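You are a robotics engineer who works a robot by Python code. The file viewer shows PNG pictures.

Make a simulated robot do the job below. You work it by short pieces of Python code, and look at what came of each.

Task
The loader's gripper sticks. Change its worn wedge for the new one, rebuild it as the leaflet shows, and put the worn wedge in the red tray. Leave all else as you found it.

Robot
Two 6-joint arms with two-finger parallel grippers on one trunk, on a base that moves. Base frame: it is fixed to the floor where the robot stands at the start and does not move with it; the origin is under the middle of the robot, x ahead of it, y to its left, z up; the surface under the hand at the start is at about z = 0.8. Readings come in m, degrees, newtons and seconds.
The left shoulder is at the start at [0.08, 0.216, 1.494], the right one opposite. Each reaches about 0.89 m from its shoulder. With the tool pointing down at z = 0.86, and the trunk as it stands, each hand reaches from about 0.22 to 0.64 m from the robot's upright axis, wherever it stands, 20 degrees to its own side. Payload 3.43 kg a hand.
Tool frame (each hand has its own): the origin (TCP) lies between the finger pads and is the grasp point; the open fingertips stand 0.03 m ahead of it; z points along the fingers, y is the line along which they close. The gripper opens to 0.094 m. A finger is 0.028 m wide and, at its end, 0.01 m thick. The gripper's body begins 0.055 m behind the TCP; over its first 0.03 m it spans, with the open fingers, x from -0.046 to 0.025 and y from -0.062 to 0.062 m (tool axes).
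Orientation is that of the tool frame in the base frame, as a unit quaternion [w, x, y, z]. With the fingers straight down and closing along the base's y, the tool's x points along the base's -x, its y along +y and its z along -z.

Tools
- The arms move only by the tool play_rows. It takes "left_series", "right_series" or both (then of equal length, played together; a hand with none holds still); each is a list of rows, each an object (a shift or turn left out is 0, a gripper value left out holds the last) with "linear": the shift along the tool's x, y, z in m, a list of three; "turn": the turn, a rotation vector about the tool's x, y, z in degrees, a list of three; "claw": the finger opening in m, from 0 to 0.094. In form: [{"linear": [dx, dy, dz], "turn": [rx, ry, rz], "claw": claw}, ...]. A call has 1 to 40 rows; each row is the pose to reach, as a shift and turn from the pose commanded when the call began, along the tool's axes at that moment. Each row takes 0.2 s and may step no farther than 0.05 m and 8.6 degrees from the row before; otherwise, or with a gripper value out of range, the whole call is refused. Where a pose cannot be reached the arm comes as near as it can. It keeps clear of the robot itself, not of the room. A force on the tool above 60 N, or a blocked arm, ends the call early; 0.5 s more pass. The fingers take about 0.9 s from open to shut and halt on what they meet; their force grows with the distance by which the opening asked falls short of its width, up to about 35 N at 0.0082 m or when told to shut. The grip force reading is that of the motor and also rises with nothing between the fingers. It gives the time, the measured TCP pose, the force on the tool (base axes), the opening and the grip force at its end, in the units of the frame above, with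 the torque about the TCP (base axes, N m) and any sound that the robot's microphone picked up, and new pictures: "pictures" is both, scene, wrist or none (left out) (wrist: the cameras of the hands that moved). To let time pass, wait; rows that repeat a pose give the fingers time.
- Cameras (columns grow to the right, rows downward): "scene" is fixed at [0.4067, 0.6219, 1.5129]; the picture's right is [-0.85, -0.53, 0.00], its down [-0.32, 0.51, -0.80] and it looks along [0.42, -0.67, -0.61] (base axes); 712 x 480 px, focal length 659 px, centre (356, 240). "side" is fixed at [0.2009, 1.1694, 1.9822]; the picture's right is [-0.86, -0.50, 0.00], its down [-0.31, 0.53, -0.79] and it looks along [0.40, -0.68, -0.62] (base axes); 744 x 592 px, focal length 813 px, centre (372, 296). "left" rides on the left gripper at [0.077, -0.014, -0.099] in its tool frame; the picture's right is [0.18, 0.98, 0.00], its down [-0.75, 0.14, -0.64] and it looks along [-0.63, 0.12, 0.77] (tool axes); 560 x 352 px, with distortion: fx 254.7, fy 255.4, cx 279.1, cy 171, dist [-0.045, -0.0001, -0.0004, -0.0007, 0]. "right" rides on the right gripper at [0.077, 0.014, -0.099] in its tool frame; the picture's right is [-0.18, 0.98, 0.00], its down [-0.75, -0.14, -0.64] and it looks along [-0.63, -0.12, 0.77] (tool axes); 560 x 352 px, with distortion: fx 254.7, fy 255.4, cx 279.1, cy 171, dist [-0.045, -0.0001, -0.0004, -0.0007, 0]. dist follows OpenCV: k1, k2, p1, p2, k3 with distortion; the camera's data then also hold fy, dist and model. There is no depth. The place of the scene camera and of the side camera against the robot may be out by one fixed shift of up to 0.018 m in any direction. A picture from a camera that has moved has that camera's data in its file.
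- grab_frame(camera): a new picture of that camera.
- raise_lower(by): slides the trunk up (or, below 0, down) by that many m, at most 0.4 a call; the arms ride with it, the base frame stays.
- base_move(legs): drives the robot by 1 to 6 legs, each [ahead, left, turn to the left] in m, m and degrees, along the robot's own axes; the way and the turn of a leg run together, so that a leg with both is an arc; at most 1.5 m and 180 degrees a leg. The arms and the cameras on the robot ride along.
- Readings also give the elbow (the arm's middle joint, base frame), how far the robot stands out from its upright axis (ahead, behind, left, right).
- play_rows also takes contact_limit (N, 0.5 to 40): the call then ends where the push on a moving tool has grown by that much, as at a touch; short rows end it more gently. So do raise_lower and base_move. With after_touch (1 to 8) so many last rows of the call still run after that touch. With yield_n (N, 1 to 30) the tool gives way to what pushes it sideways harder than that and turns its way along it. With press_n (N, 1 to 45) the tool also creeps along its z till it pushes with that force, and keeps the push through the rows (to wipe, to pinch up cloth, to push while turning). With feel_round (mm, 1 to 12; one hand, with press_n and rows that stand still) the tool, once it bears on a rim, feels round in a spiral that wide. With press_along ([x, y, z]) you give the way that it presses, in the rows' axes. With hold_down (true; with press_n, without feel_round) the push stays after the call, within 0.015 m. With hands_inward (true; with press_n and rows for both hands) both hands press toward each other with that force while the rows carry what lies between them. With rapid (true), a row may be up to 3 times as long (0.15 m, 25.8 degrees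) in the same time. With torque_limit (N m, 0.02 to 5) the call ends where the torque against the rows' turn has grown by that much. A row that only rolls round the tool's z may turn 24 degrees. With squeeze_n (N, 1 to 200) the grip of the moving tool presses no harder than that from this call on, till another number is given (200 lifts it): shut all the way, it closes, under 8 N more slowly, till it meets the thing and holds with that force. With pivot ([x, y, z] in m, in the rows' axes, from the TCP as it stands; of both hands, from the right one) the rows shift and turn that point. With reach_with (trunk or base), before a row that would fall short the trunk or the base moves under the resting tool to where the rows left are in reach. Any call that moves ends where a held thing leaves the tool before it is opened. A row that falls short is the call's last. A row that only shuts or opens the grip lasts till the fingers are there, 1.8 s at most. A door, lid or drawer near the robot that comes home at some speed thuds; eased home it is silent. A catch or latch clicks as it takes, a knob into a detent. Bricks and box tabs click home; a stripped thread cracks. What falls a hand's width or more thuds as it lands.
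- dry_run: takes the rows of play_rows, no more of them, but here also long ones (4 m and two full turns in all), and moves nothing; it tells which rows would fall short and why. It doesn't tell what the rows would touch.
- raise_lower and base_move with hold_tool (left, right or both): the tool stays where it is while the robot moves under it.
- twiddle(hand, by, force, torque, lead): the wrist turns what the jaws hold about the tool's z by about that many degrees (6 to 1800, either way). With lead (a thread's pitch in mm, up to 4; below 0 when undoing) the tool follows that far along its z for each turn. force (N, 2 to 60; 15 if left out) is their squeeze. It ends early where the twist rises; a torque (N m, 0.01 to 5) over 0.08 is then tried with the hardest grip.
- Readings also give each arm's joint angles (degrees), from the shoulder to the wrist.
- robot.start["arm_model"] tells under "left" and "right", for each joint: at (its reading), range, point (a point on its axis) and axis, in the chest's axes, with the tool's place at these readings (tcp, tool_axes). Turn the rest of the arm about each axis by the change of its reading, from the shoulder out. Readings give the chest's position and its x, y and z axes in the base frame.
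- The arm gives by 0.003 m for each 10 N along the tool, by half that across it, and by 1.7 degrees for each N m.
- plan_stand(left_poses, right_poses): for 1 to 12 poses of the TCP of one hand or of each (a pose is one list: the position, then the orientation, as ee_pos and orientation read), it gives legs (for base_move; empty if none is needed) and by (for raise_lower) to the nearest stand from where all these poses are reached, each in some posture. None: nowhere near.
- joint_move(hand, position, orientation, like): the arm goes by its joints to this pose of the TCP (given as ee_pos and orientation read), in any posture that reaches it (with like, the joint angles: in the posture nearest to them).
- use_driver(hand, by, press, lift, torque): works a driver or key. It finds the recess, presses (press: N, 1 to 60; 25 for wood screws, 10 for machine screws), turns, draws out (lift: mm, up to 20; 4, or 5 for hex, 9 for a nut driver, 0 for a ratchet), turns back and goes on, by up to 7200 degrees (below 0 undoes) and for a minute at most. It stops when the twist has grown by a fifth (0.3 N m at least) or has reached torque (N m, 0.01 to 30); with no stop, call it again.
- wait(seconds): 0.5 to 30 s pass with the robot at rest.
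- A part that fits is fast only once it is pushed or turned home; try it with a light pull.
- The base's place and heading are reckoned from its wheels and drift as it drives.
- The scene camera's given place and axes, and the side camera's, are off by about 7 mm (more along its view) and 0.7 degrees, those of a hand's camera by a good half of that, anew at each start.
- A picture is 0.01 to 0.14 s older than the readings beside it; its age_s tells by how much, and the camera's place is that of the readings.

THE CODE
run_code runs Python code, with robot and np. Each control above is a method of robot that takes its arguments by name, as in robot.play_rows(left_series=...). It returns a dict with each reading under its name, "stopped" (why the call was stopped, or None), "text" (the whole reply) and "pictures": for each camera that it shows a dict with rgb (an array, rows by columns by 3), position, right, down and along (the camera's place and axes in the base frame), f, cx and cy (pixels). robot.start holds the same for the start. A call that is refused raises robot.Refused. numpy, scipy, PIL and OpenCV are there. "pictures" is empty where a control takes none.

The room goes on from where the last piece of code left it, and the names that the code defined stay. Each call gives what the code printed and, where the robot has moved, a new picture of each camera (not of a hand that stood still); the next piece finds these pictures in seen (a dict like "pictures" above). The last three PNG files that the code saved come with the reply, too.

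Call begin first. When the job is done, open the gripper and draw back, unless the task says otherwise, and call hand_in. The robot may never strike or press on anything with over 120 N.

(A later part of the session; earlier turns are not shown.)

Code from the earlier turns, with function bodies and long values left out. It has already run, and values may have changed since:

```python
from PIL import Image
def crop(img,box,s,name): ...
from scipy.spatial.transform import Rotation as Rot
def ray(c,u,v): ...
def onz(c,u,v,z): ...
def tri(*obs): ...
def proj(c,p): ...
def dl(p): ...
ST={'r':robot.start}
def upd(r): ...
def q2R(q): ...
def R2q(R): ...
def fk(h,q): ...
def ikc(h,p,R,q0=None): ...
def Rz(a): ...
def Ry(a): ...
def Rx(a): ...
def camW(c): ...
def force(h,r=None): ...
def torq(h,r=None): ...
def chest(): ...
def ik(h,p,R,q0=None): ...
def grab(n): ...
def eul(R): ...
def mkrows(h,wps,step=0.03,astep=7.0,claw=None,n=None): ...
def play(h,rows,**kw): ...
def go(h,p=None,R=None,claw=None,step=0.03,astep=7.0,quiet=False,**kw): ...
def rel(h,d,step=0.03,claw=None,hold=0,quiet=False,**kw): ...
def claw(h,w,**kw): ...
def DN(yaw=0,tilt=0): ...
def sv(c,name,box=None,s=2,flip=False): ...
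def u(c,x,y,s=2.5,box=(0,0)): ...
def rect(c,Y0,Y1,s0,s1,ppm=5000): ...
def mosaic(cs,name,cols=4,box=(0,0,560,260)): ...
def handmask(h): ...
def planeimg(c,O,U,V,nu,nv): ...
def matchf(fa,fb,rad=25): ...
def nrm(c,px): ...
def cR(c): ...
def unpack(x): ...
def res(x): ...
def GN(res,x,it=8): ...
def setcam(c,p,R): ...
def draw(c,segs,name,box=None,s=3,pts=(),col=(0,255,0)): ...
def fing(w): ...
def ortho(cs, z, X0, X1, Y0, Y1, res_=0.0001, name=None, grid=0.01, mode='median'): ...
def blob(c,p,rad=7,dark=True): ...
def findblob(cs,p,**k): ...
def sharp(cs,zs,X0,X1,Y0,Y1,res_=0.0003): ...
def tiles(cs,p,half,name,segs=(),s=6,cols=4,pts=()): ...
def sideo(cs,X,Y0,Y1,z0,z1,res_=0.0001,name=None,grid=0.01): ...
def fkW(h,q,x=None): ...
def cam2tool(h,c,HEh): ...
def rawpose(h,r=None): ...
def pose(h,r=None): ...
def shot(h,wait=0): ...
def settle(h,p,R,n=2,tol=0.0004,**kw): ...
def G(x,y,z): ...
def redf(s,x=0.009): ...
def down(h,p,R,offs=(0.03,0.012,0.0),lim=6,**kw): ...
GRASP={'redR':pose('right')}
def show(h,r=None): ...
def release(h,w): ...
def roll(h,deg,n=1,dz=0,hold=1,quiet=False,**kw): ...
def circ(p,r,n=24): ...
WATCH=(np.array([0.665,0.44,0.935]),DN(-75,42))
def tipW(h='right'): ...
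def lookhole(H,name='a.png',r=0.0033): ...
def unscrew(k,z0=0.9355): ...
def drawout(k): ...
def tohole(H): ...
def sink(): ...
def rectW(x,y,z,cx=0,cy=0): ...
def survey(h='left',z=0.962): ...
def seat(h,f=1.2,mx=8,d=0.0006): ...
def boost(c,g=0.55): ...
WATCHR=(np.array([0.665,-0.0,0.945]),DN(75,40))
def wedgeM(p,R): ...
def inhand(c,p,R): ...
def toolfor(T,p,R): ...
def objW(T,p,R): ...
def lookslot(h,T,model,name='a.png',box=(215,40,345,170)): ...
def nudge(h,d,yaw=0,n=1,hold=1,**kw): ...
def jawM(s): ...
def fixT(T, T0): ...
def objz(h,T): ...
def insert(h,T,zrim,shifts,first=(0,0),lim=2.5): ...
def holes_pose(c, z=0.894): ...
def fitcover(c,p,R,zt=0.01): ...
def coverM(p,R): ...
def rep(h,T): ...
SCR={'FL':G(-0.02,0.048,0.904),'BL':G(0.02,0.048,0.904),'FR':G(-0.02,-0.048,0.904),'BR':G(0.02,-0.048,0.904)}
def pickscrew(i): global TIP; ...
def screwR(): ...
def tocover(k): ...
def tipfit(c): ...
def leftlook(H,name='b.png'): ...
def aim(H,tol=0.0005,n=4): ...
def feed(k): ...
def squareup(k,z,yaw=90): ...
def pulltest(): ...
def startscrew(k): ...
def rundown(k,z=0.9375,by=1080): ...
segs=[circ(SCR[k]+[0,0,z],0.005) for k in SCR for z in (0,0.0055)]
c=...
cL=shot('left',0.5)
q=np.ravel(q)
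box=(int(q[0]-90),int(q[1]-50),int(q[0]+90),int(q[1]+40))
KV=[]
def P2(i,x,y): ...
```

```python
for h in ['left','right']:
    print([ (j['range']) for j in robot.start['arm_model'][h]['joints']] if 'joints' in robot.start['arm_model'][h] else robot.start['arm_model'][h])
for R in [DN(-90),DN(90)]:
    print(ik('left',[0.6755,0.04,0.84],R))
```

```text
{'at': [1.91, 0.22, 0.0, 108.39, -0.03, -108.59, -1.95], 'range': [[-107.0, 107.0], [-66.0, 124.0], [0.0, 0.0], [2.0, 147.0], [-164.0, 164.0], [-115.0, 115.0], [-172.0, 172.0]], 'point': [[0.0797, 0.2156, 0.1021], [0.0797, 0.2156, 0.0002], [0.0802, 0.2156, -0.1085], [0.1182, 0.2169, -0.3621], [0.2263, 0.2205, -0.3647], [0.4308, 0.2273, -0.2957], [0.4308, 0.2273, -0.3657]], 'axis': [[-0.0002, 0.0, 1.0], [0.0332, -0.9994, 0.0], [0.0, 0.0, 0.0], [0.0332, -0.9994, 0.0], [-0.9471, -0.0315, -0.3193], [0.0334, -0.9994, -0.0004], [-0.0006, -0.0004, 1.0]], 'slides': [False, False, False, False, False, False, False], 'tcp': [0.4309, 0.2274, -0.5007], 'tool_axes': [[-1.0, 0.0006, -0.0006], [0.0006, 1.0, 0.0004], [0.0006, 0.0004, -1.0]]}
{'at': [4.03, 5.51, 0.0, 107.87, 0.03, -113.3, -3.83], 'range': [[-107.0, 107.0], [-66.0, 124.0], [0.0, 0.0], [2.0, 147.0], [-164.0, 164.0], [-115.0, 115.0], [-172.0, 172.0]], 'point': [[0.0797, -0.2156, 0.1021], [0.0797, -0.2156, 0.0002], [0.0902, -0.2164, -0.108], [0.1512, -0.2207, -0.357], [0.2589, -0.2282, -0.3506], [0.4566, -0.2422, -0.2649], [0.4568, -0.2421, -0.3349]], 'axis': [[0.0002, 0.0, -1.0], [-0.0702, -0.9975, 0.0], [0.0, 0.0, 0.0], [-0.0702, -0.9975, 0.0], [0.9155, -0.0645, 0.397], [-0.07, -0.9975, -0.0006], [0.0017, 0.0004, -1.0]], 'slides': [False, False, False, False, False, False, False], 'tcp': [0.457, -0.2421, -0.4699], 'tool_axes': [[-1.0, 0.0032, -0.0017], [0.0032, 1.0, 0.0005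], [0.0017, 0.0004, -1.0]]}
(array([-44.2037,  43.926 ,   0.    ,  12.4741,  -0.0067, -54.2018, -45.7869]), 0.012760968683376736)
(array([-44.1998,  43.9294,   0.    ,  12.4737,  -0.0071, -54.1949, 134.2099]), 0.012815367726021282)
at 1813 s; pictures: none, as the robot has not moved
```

```python
def Rxx(a): return Rot.from_euler('x',a,degrees=True).as_matrix()
# key frame: origin at the corner (axes meet), z along long leg toward tip, x along short leg
KEY0=(np.array([0.6755,-0.0145,0.8183]),np.array([[1,0,0],[0,0,1],[0,-1,0]],float))  # cols: x=+X, y=-Z, z=+Y
print(np.linalg.det(KEY0[1]))
pickp=np.array([0.6755,0.040,0.8393]);pickR=DN(90)
TKR=(pickR.T@(KEY0[0]-pickp),pickR.T@KEY0[1]);print(TKR)
print('pick',ik('right',pickp,pickR))
for B in ([0.60,0.18,0.97],[0.60,0.22,0.99],[0.62,0.12,0.97],[0.60,0.12,0.95]):
  for a in (-35,-45,-55):
    RL=Rxx(a)@DN(0);pr,Rr=toolfor(TKR,B,RL)
    ql,el=ik('left',B,RL);qr,er=ik('right',pr,Rr)
    print(B,a,'L',ql.round(0),round(el,4),'R',pr.round(3),qr.round(0),round(er,4))
for k in SCR:
    print(k,[ (ik('left',[SCR[k][0],SCR[k][1],z],DN(0))[0].round(0),round(ik('left',[SCR[k][0],SCR[k][1],z],DN(0))[1],4)) for z in (1.0,1.035)])
```

```text
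1.0
(array([ 0.0545, -0.    ,  0.021 ]), array([[-0.,  0., -1.],
       [-1.,  0.,  0.],
       [ 0.,  1.,  0.]]))
pick (array([ -8.2906,   7.5188,   0.    ,  71.935 ,   0.0044, -79.4548, -81.7147]), 1.6734712088818921e-09)
[0.6, 0.18, 0.97] -35 L [-21.  -4.   0. 102.  33. -85.  22.] 0.0 R [0.6   0.132 0.937] [  4.  -6.   0.  89.  55. -89.  82.] 0.0
[0.6, 0.18, 0.97] -45 L [-16.  -5.   0.  99.  43. -82.  15.] 0.0 R [0.6   0.127 0.946] [  0.  -7.   0.  97.  45. -90.  90.] 0.0
[0.6, 0.18, 0.97] -55 L [-12.  -6.   0.  95.  54. -80.   6.] 0.0 R [0.6   0.123 0.956] [ -4.  -7.   0. 103.  35. -92.  97.] 0.0
[0.6, 0.22, 0.99] -35 L [-14.  -6.   0. 107.  34. -92.  18.] 0.0 R [0.6   0.172 0.957] [ -4.  -7.   0.  93.  55. -85.  90.] 0.0
[0.6, 0.22, 0.99] -45 L [ -9.  -7.   0. 104.  44. -89.  12.] 0.0 R [0.6   0.167 0.966] [ -7.  -7.   0. 100.  45. -88.  97.] 0.0
[0.6, 0.22, 0.99] -55 L [ -5.  -7.   0. 100.  55. -88.   5.] 0.0 R [0.6   0.163 0.976] [-11.  -6.   0. 106.  34. -91. 105.] 0.0
[0.62, 0.12, 0.97] -35 L [-28.   3.   0.  95.  31. -81.  28.] 0.0 R [0.62  0.072 0.937] [ 14.  -1.   0.  84.  53. -97.  76.] 0.0
[0.62, 0.12, 0.97] -45 L [-24.   1.   0.  93.  42. -76.  20.] 0.0 R [0.62  0.067 0.946] [ 11.  -3.   0.  93.  44. -97.  82.] 0.0
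[0.62, 0.12, 0.97] -55 L [-21.  -0.   0.  89.  53. -72.  12.] 0.0 R [0.62  0.063 0.956] [  7.  -4.   0. 100.  35. -98.  88.] 0.0
[0.6, 0.12, 0.95] -35 L [-30.   0.   0.  94.  31. -77.  27.] 0.0 R [0.6   0.072 0.917] [ 15.  -3.   0.  83.  53. -96.  73.] 0.0
[0.6, 0.12, 0.95] -45 L [-26.  -2.   0.  92.  42. -72.  19.] 0.0 R [0.6   0.067 0.926] [ 11.  -6.   0.  92.  44. -95.  79.] 0.0
[0.6, 0.12, 0.95] -55 L [-22.  -2.   0.  88.  54. -69.   9.] 0.0 R [0.6   0.063 0.936] [  7.  -7.   0.  99.  35. -96.  85.] 0.0
FL [(array([ -21.,   13.,    0.,   94.,   -0., -107.,   21.]), 0.0), (array([ -21.,   14.,    0.,   99.,   -0., -113.,   21.]), 0.0)]
BL [(array([ -19.,   19.,    0.,   86.,   -0., -104.,   19.]), 0.0), (array([ -19.,   20.,    0.,   91.,   -0., -110.,   19.]), 0.0)]
FR [(array([ -32.,   19.,    0.,   85.,   -0., -104.,   32.]), 0.0), (array([ -32.,   20.,    0.,   90.,   -0., -110.,   32.]), 0.0)]
BR [(array([ -29.,   25.,    0.,   76.,   -0., -101.,   29.]), 0.0), (array([ -29.,   26.,    0.,   81.,   -0., -107.,   29.]), 0.0)]
at 1813 s; pictures: none, as the robot has not moved
```

```python
def keysegs(p,R):
    pts=[[0,0,0.0925],[0,0,0.009],[0.0026,0,0.0026],[0.009,0,0],[0.0335,0,0]]
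    return [[p+R@np.array(q) for q in pts]]
go('right',[0.6755,0.040,0.90],DN(0),claw=0.018,quiet=True)
go('right',pickp+[0,0,0.04],pickR,quiet=True)
down('right',pickp,pickR,offs=(0.025,0.012,0.0),lim=3)
c=shot('right',0.4)
q=np.ravel(proj(c,[0.6755,0.03,0.818]))
draw(c,keysegs(*KEY0),'a.png',(int(q[0]-110),0,int(q[0]+110),200),5)
```

```text
r p [0.6763 0.0403 0.839 ] ang [90.32  0.1   0.02] F [-0.1 -0.3  0.6] T [-0.01  0.01  0.06] w 0.0181 gf 0.0 t 1821.7  
Traceback (most recent call last):
  File "code98", line 7, in <module>
    c=shot('right',0.4)
  File "code23", line 12, in shot
    if wait: upd(robot.wait(seconds=wait))
                 ~~~~~~~~~~^^^^^^^^^^^^^^
Refused: 0.4 is not a number from 0.5 to 30
at 1822 s; pictures: scene, right, side
```

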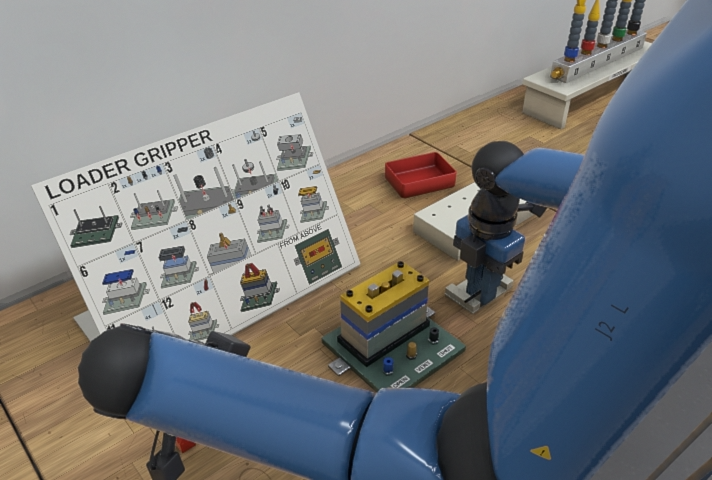

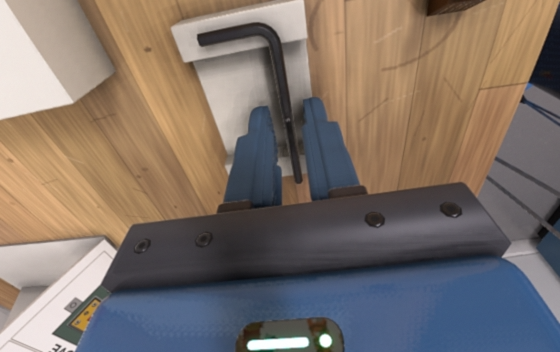

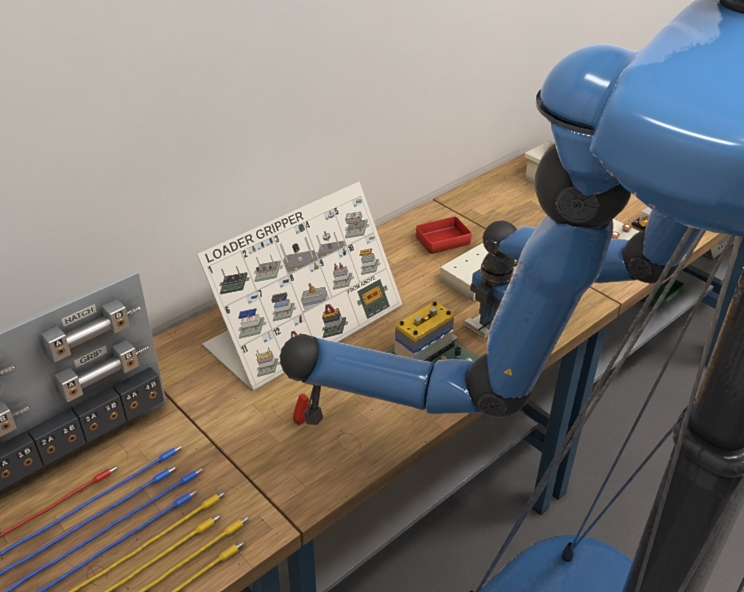

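```python
c0=shot('right',0.5)
claw('right',0.0,squeeze_n=200)
c1=shot('right',0.5);GRASP['key']=pose('right')
TKR=inhand(c1,*KEY0)
rel('right',[0,0,0.012],step=0.004,hold=2)
c2=shot('right',0.5)
bx=(170,0,350,200)
Image.fromarray(np.hstack([draw(c0,keysegs(*KEY0),None,bx,3),draw(c1,keysegs(*KEY0),None,bx,3),draw(c2,keysegs(*objW(TKR,c2['tp'],c2['tR'])),None,bx,3)])).save('a.png')
```

```text
r p [0.676  0.0403 0.8386] ang [90.27  0.03  0.01] F [-0.5 -0.5  0.7] T [0.04 0.02 0.02] w 0.0044 gf 34.9 t 1823.2  
r p [0.6756 0.04   0.8505] ang [90.32  0.1   0.02] F [ 0.2 -0.  -1.1] T [ 0.01 -0.02  0.  ] w 0.0044 gf 34.7 t 1824.8
at 1825 s; pictures: scene, right, side, a.png
```

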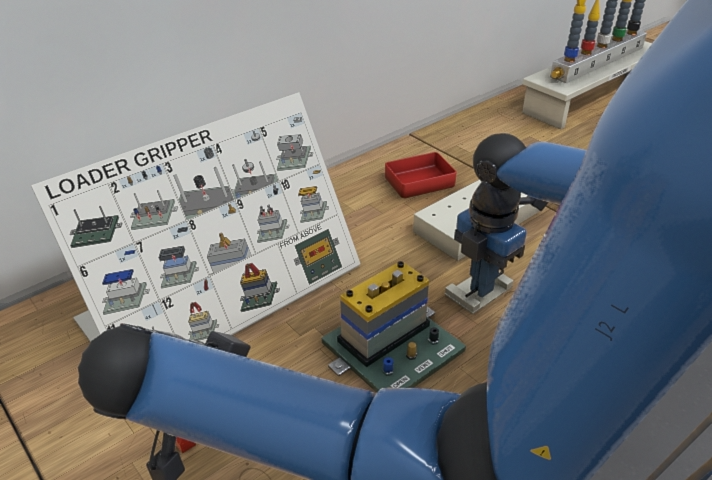

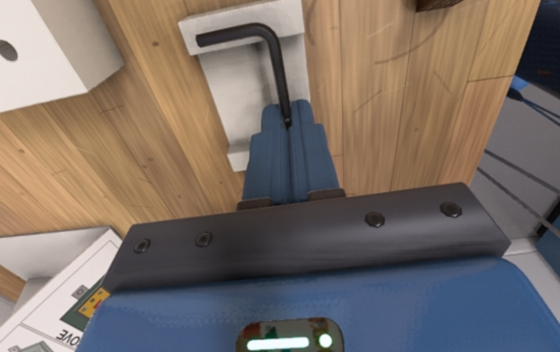

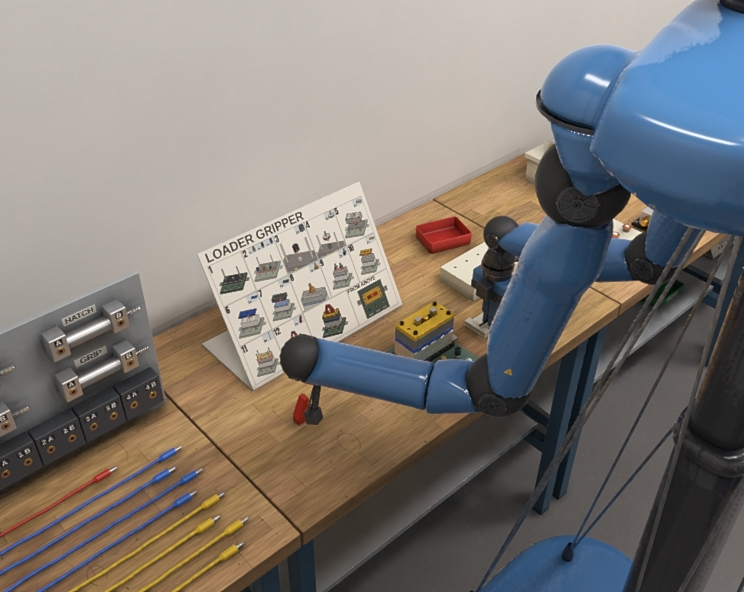

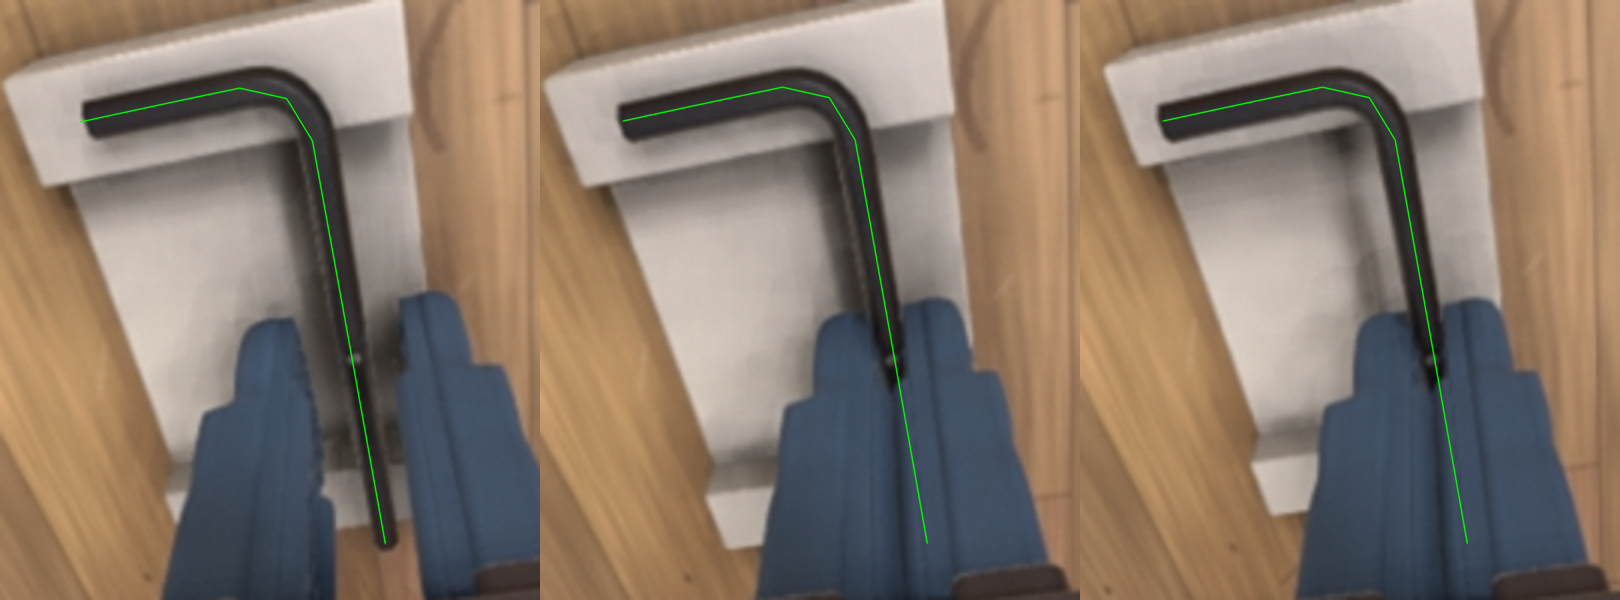

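```python
go('right',[0.665,0.03,0.93],DN(90),quiet=True)
go('right',[0.64,0.04,0.94],DN(0),quiet=True)
go('right',[0.62,0.045,0.94],DN(-90),quiet=True)
HB=np.array([0.61,0.10,0.965]);HR=Rxx(-45)@DN(0)
pr,Rr=toolfor(TKR,HB,HR)
go('right',pr,Rr)
c=shot('right',0.5);print(objW(TKR,c['tp'],c['tR']))
go('left',[0.62,0.42,1.02],DN(-30,10),claw=0.024,quiet=True)
go('left',[0.61,0.30,1.05],HR,quiet=True)
go('left',HB-HR[:,2]*0.07,HR)
cl=shot('left',0.5);c=shot('right')
K=objW(TKR,c['tp'],c['tR'])
draw(cl,keysegs(*K),'a.png',(140,20,420,220),4)
draw(c,keysegs(*K),'b.png',(140,0,420,200),4)
```

```text
r p [0.6102 0.0475 0.9421] ang [-89.89   0.29  44.52] F [0.7 0.1 0.3] T [ 0.02 -0.05  0.01] w 0.0044 gf 34.7 t 1834.3  
(array([0.6103, 0.1011, 0.9656]), array([[-1.    ,  0.0054,  0.0003],
       [ 0.0036,  0.7024, -0.7118],
       [-0.0041, -0.7118, -0.7024]]))
l p [0.6102 0.1506 1.0156] ang [ -0.18  -0.05 -45.02] F [ 0.3 -0.6 -0.4] T [ 0.03 -0.01 -0.01] w 0.0241 gf 0.0 t 1840.5
at 1841 s; pictures: scene, right, left, side, a.png, b.png
```

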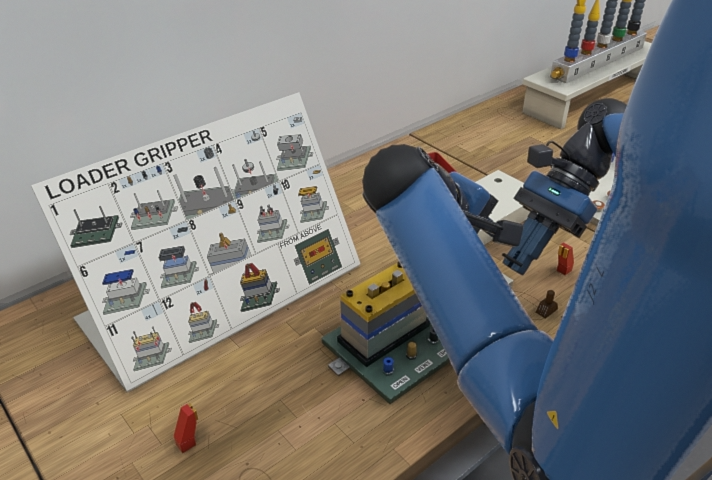

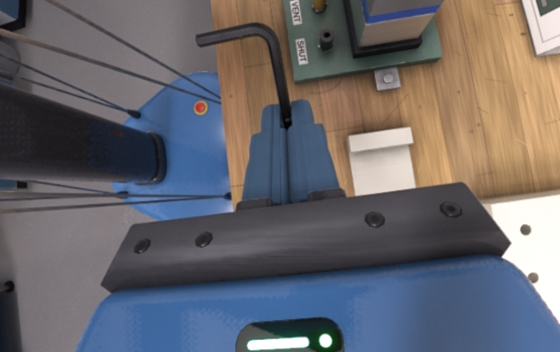

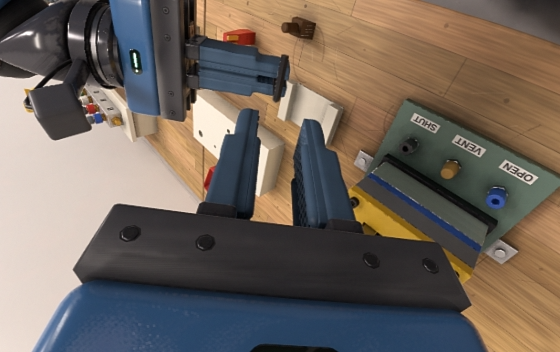

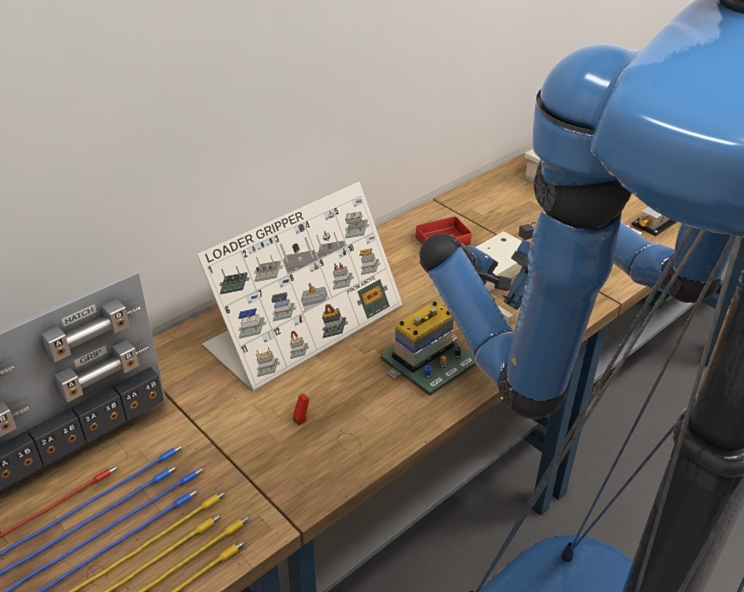

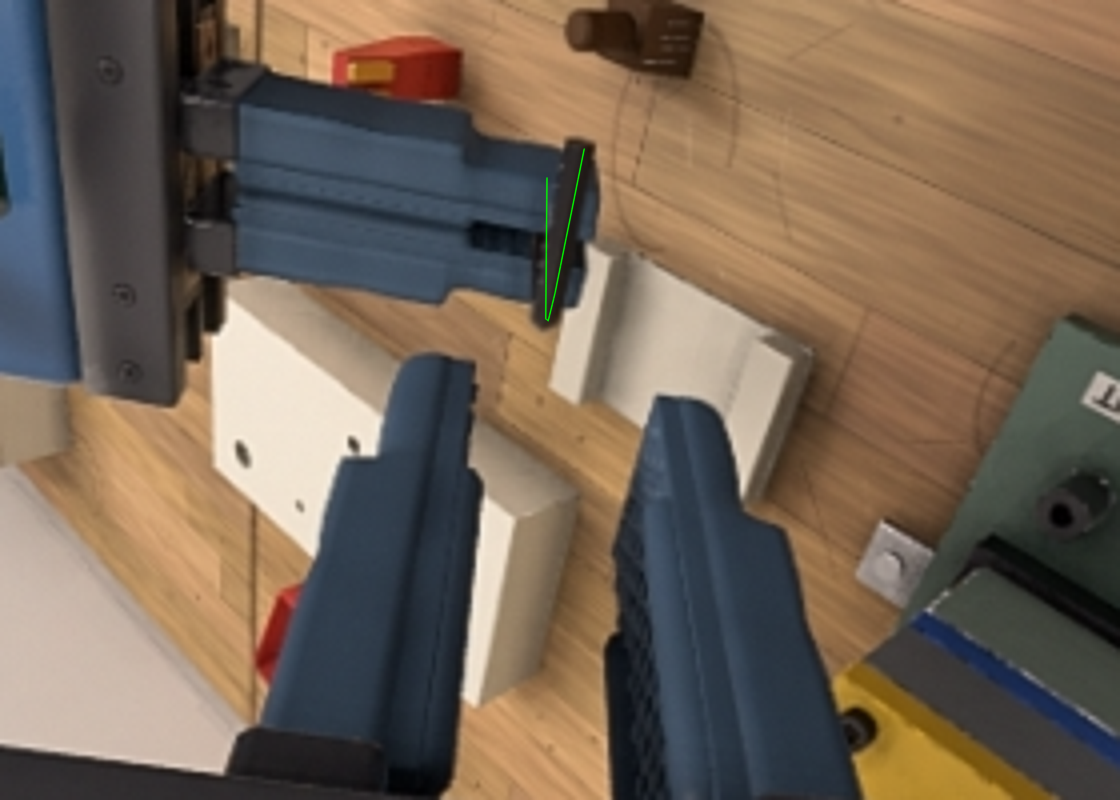

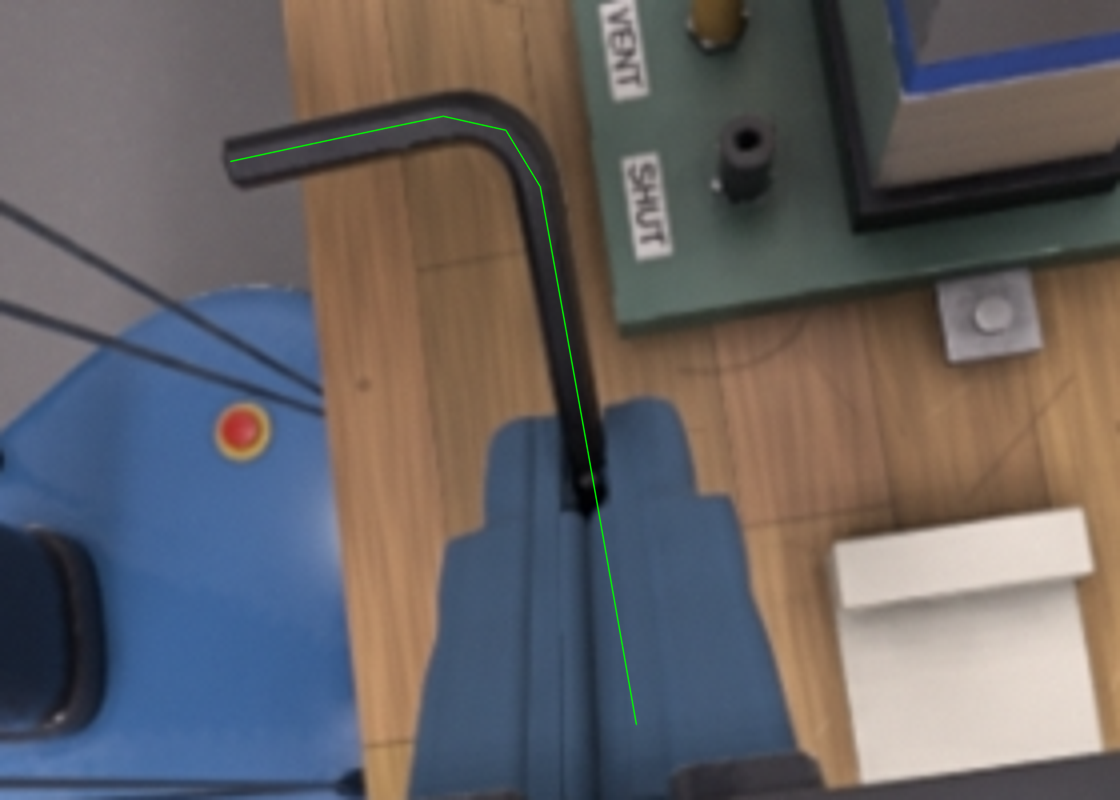

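```python
K=objW(TKR,*pose('right'))
for d in (0.035,0.015,-0.004):
    r=go('left',K[0]-K[1][:,2]*d,K[1],contact_limit=3)
    if r['stopped']: break
cl=shot('left',0.5);c=shot('right')
K=objW(TKR,c['tp'],c['tR']);print(inhand(cl,*K))
draw(cl,keysegs(*K),'a.png',(140,20,420,220),4)
draw(c,keysegs(*K),'b.png',(140,0,420,200),4)
```

```text
l p [0.611  0.1252 0.9903] ang [ -0.33   0.13 -45.26] F [ 0.1  0.6 -1.1] T [0.02 0.01 0.01] w 0.0241 gf 0.2 t 1842.8  
l p [0.6103 0.1118 0.9766] ang [ -0.13  -0.06 -45.68] F [ 0.1 -0.2  0. ] T [0.01 0.   0.02] w 0.0241 gf 0.0 t 1844.0  
l p [0.6095 0.0977 0.9633] ang [ -0.21   0.11 -45.33] F [-0.2  0.6 -0.5] T [-0.02  0.02  0.02] w 0.0241 gf 0.1 t 1845.2  
(array([-0.0004,  0.0003, -0.0041]), array([[ 1.    , -0.0015,  0.0015],
       [ 0.0015,  1.    , -0.0015],
       [-0.0015,  0.0015,  1.    ]]))
at 1846 s; pictures: scene, left, side, a.png, b.png
```

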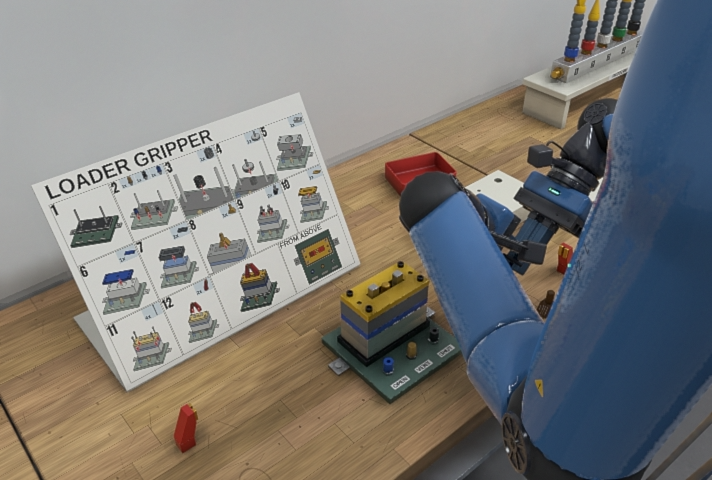

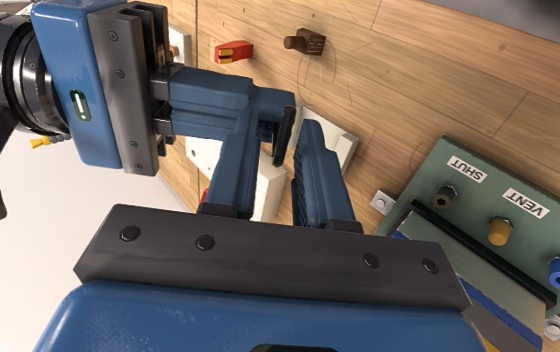

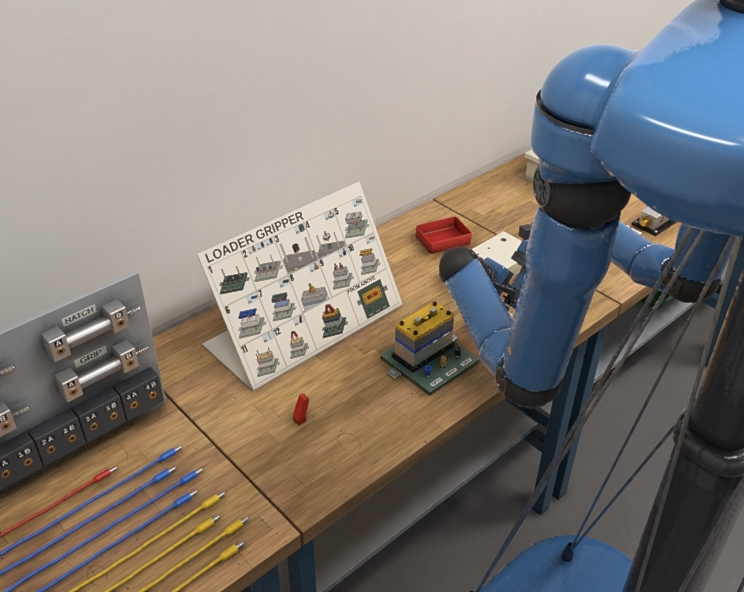

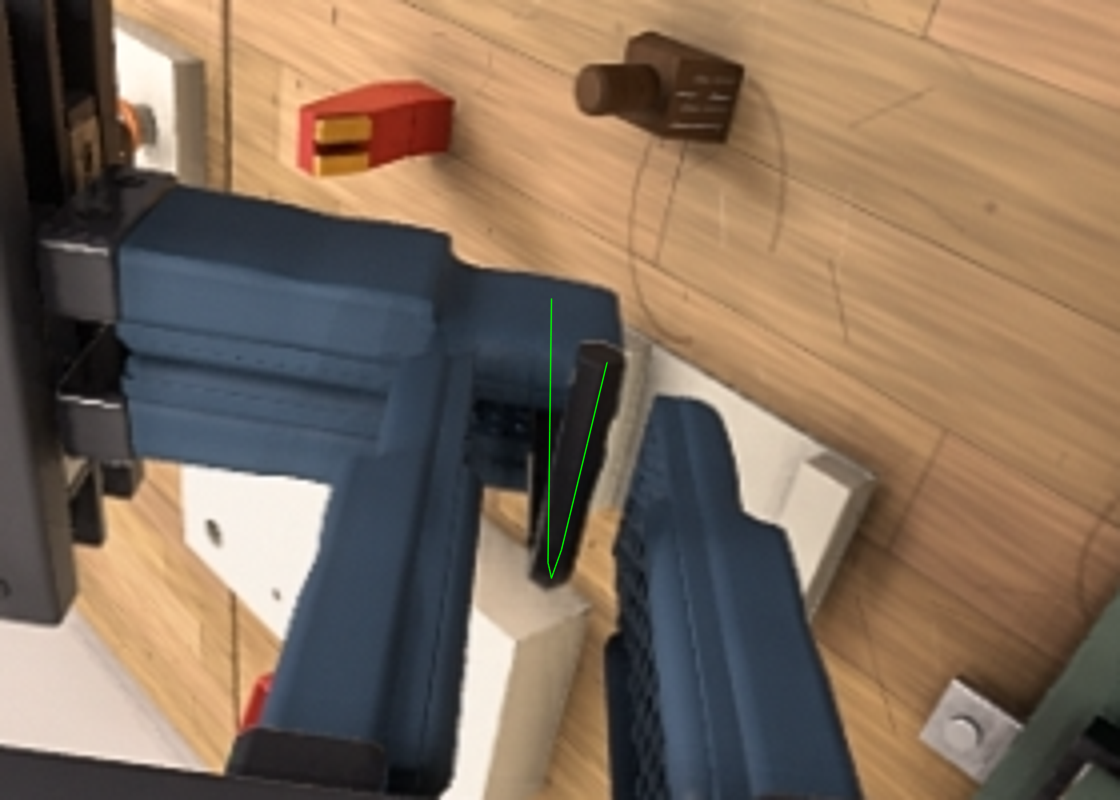

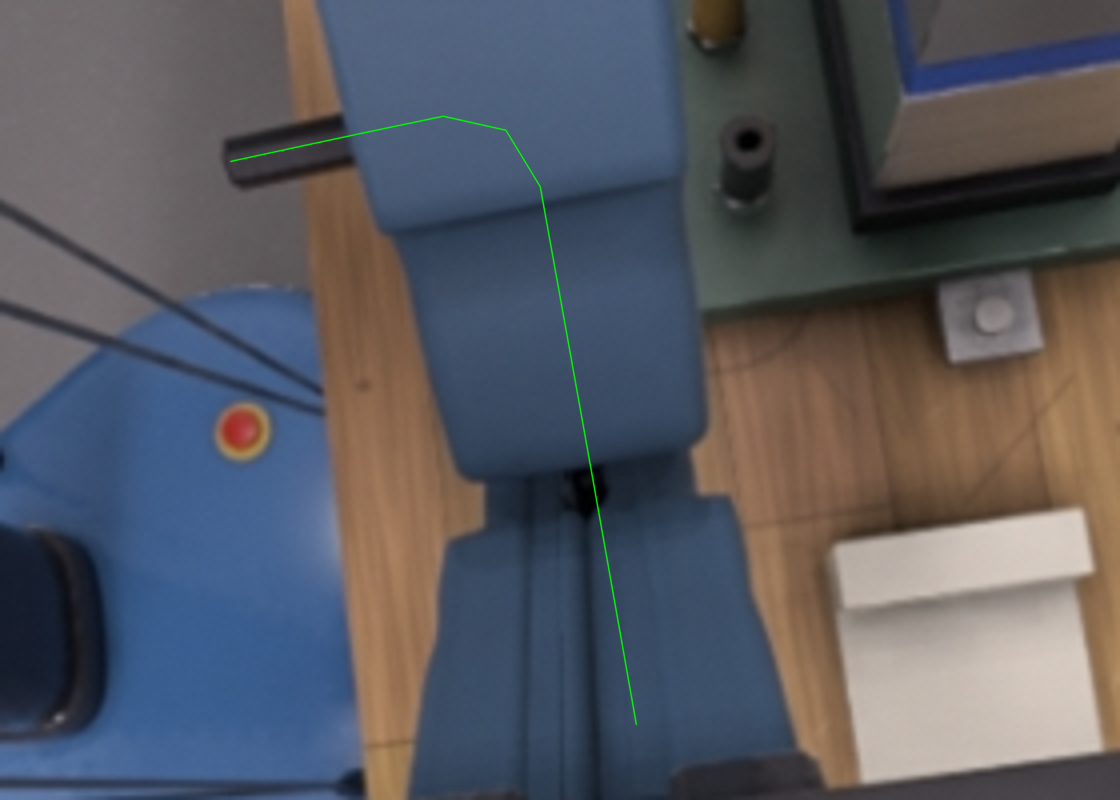

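```python
claw('left',0.0,squeeze_n=200);show('right')
w=ST['r']['left_gripper_width'];gf=ST['r']['left_gripper_force']
cl=shot('left',0.5);c=shot('right')
K=objW(TKR,c['tp'],c['tR']);TKL=inhand(cl,*K);print(TKL)
HAND=dict(l=pose('left'),r=pose('right'))
draw(cl,keysegs(*K),'a.png',(140,20,420,220),4)
draw(c,keysegs(*K),'b.png',(140,0,420,200),4)
```

```text
l p [0.6094 0.0979 0.9628] ang [ -0.21   0.12 -45.3 ] F [1.  0.5 0.4] T [0.   0.03 0.01] w 0.008 gf 35.4 t 1846.7  
r p [0.6093 0.0482 0.9418] ang [-89.84   0.26  44.6 ] F [ 0.7 -0.1 -0.3] T [-0.02  0.    0.  ] w 0.0044 gf 35.5 t 1846.7  
(array([-0.0006, -0.0001, -0.0044]), array([[ 1.    , -0.0016,  0.0017],
       [ 0.0016,  1.    , -0.0019],
       [-0.0017,  0.0019,  1.    ]]))
at 1847 s; pictures: scene, left, side, a.png, b.png
```

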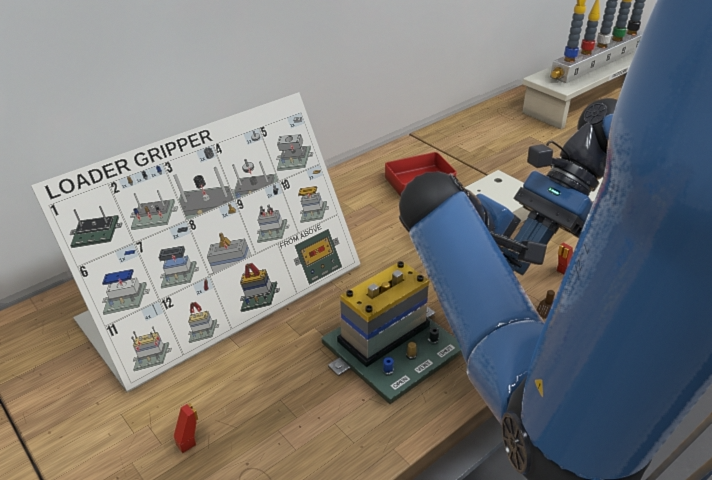

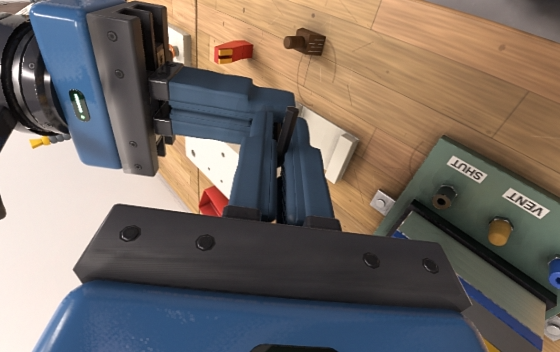

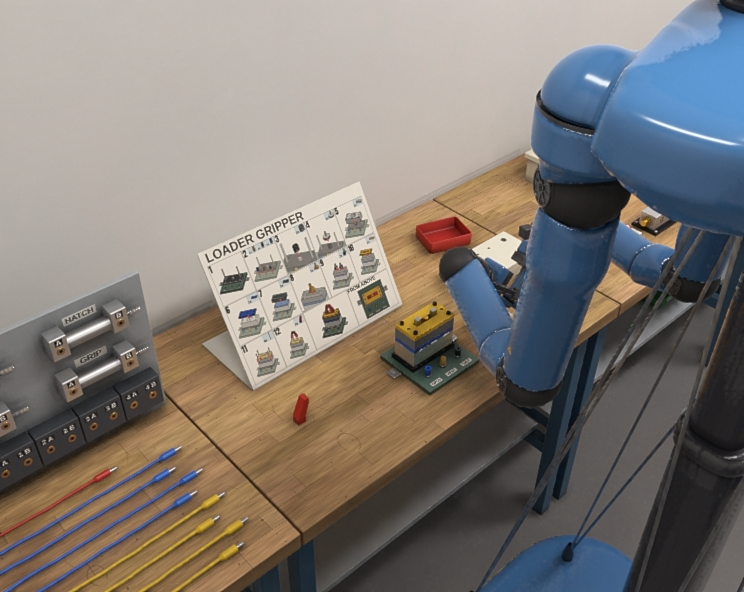

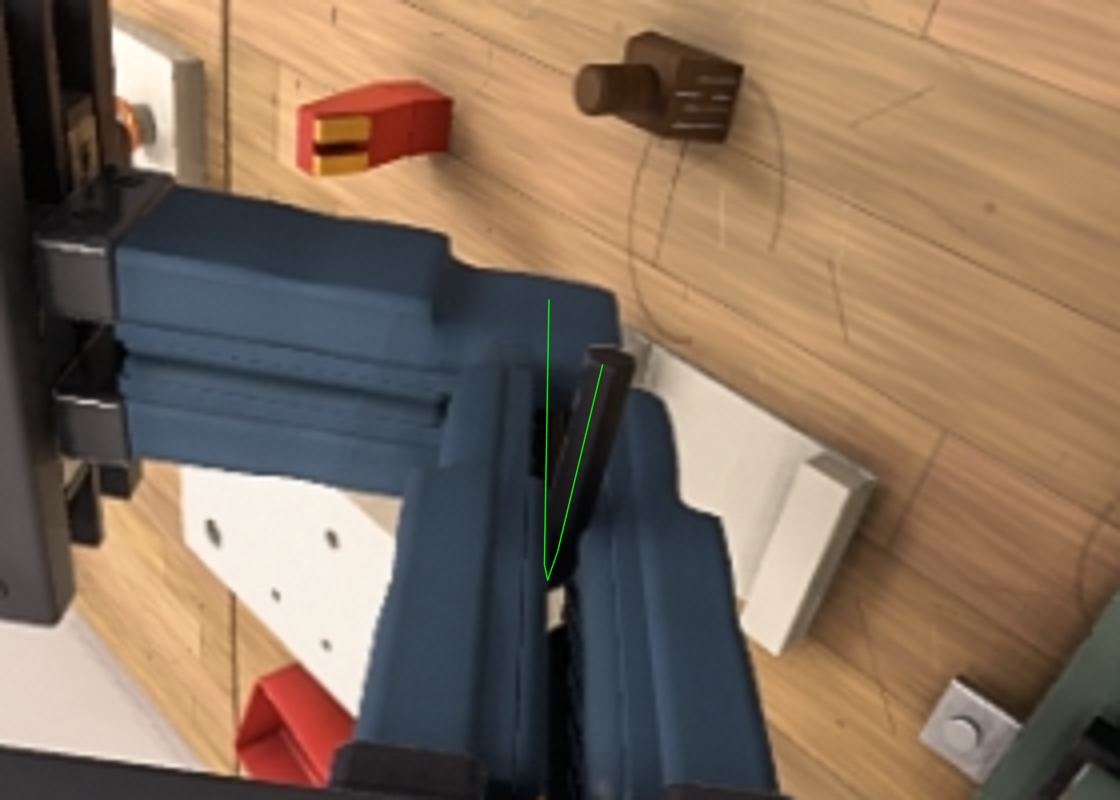

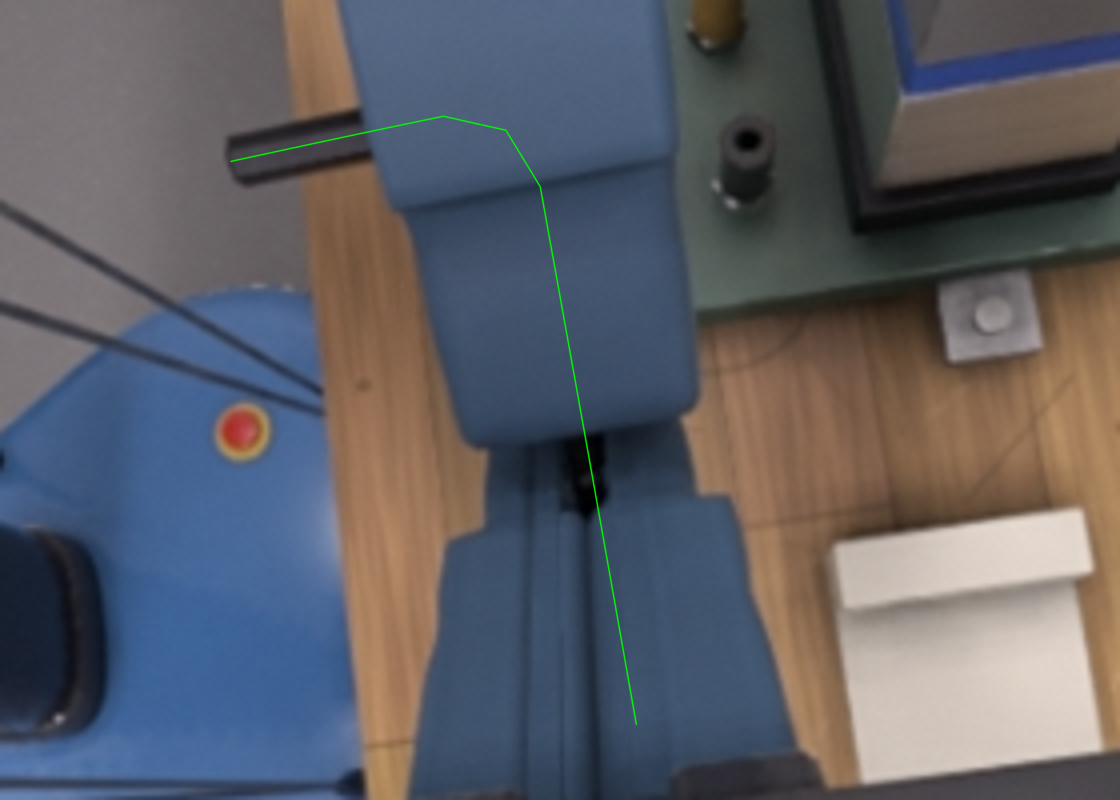

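```python
release('right',0.02)
p,R=pose('right')
go('right',p-R[:,2]*0.04,R,quiet=True)
go('right',p-R[:,2]*0.06+[0,-0.06,0],R,claw=0.094,quiet=True)
cl=shot('left',0.5)
draw(cl,keysegs(*objW(TKL,cl['tp'],cl['tR'])),'a.png',(200,40,360,200),6)
go('left',[0.62,0.14,1.02],DN(0))
go('right',[0.62,-0.06,1.0],DN(-60,0),quiet=True)
go('right',[0.63,-0.05,1.0],DN(30,0),quiet=True)
go('right',WATCHR[0],WATCHR[1])
cl=shot('left',0.5);c=shot('right')
K=objW(TKL,cl['tp'],cl['tR'])
draw(c,keysegs(*K),'b.png',None,2)
```

```text
r p [0.6096 0.0481 0.9413] ang [-89.87   0.22  44.62] F [ 0.1 -0.1  0.1] T [-0.01  0.02 -0.01] w 0.0201 gf 0.1 t 1848.2  
l p [0.6197 0.1397 1.0207] ang [ 0.05  0.31 -0.01] F [-0.3  0.1 -0.5] T [-0.02  0.02  0.01] w 0.008 gf 34.5 t 1852.6  
r p [0.6654 0.0001 0.9464] ang [75.1   9.83 38.6 ] F [ 0.1 -0.2  0.4] T [ 0.02  0.05 -0.01] w 0.094 gf 0.0 t 1859.6
at 1860 s; pictures: scene, right, left, side, a.png, b.png
```

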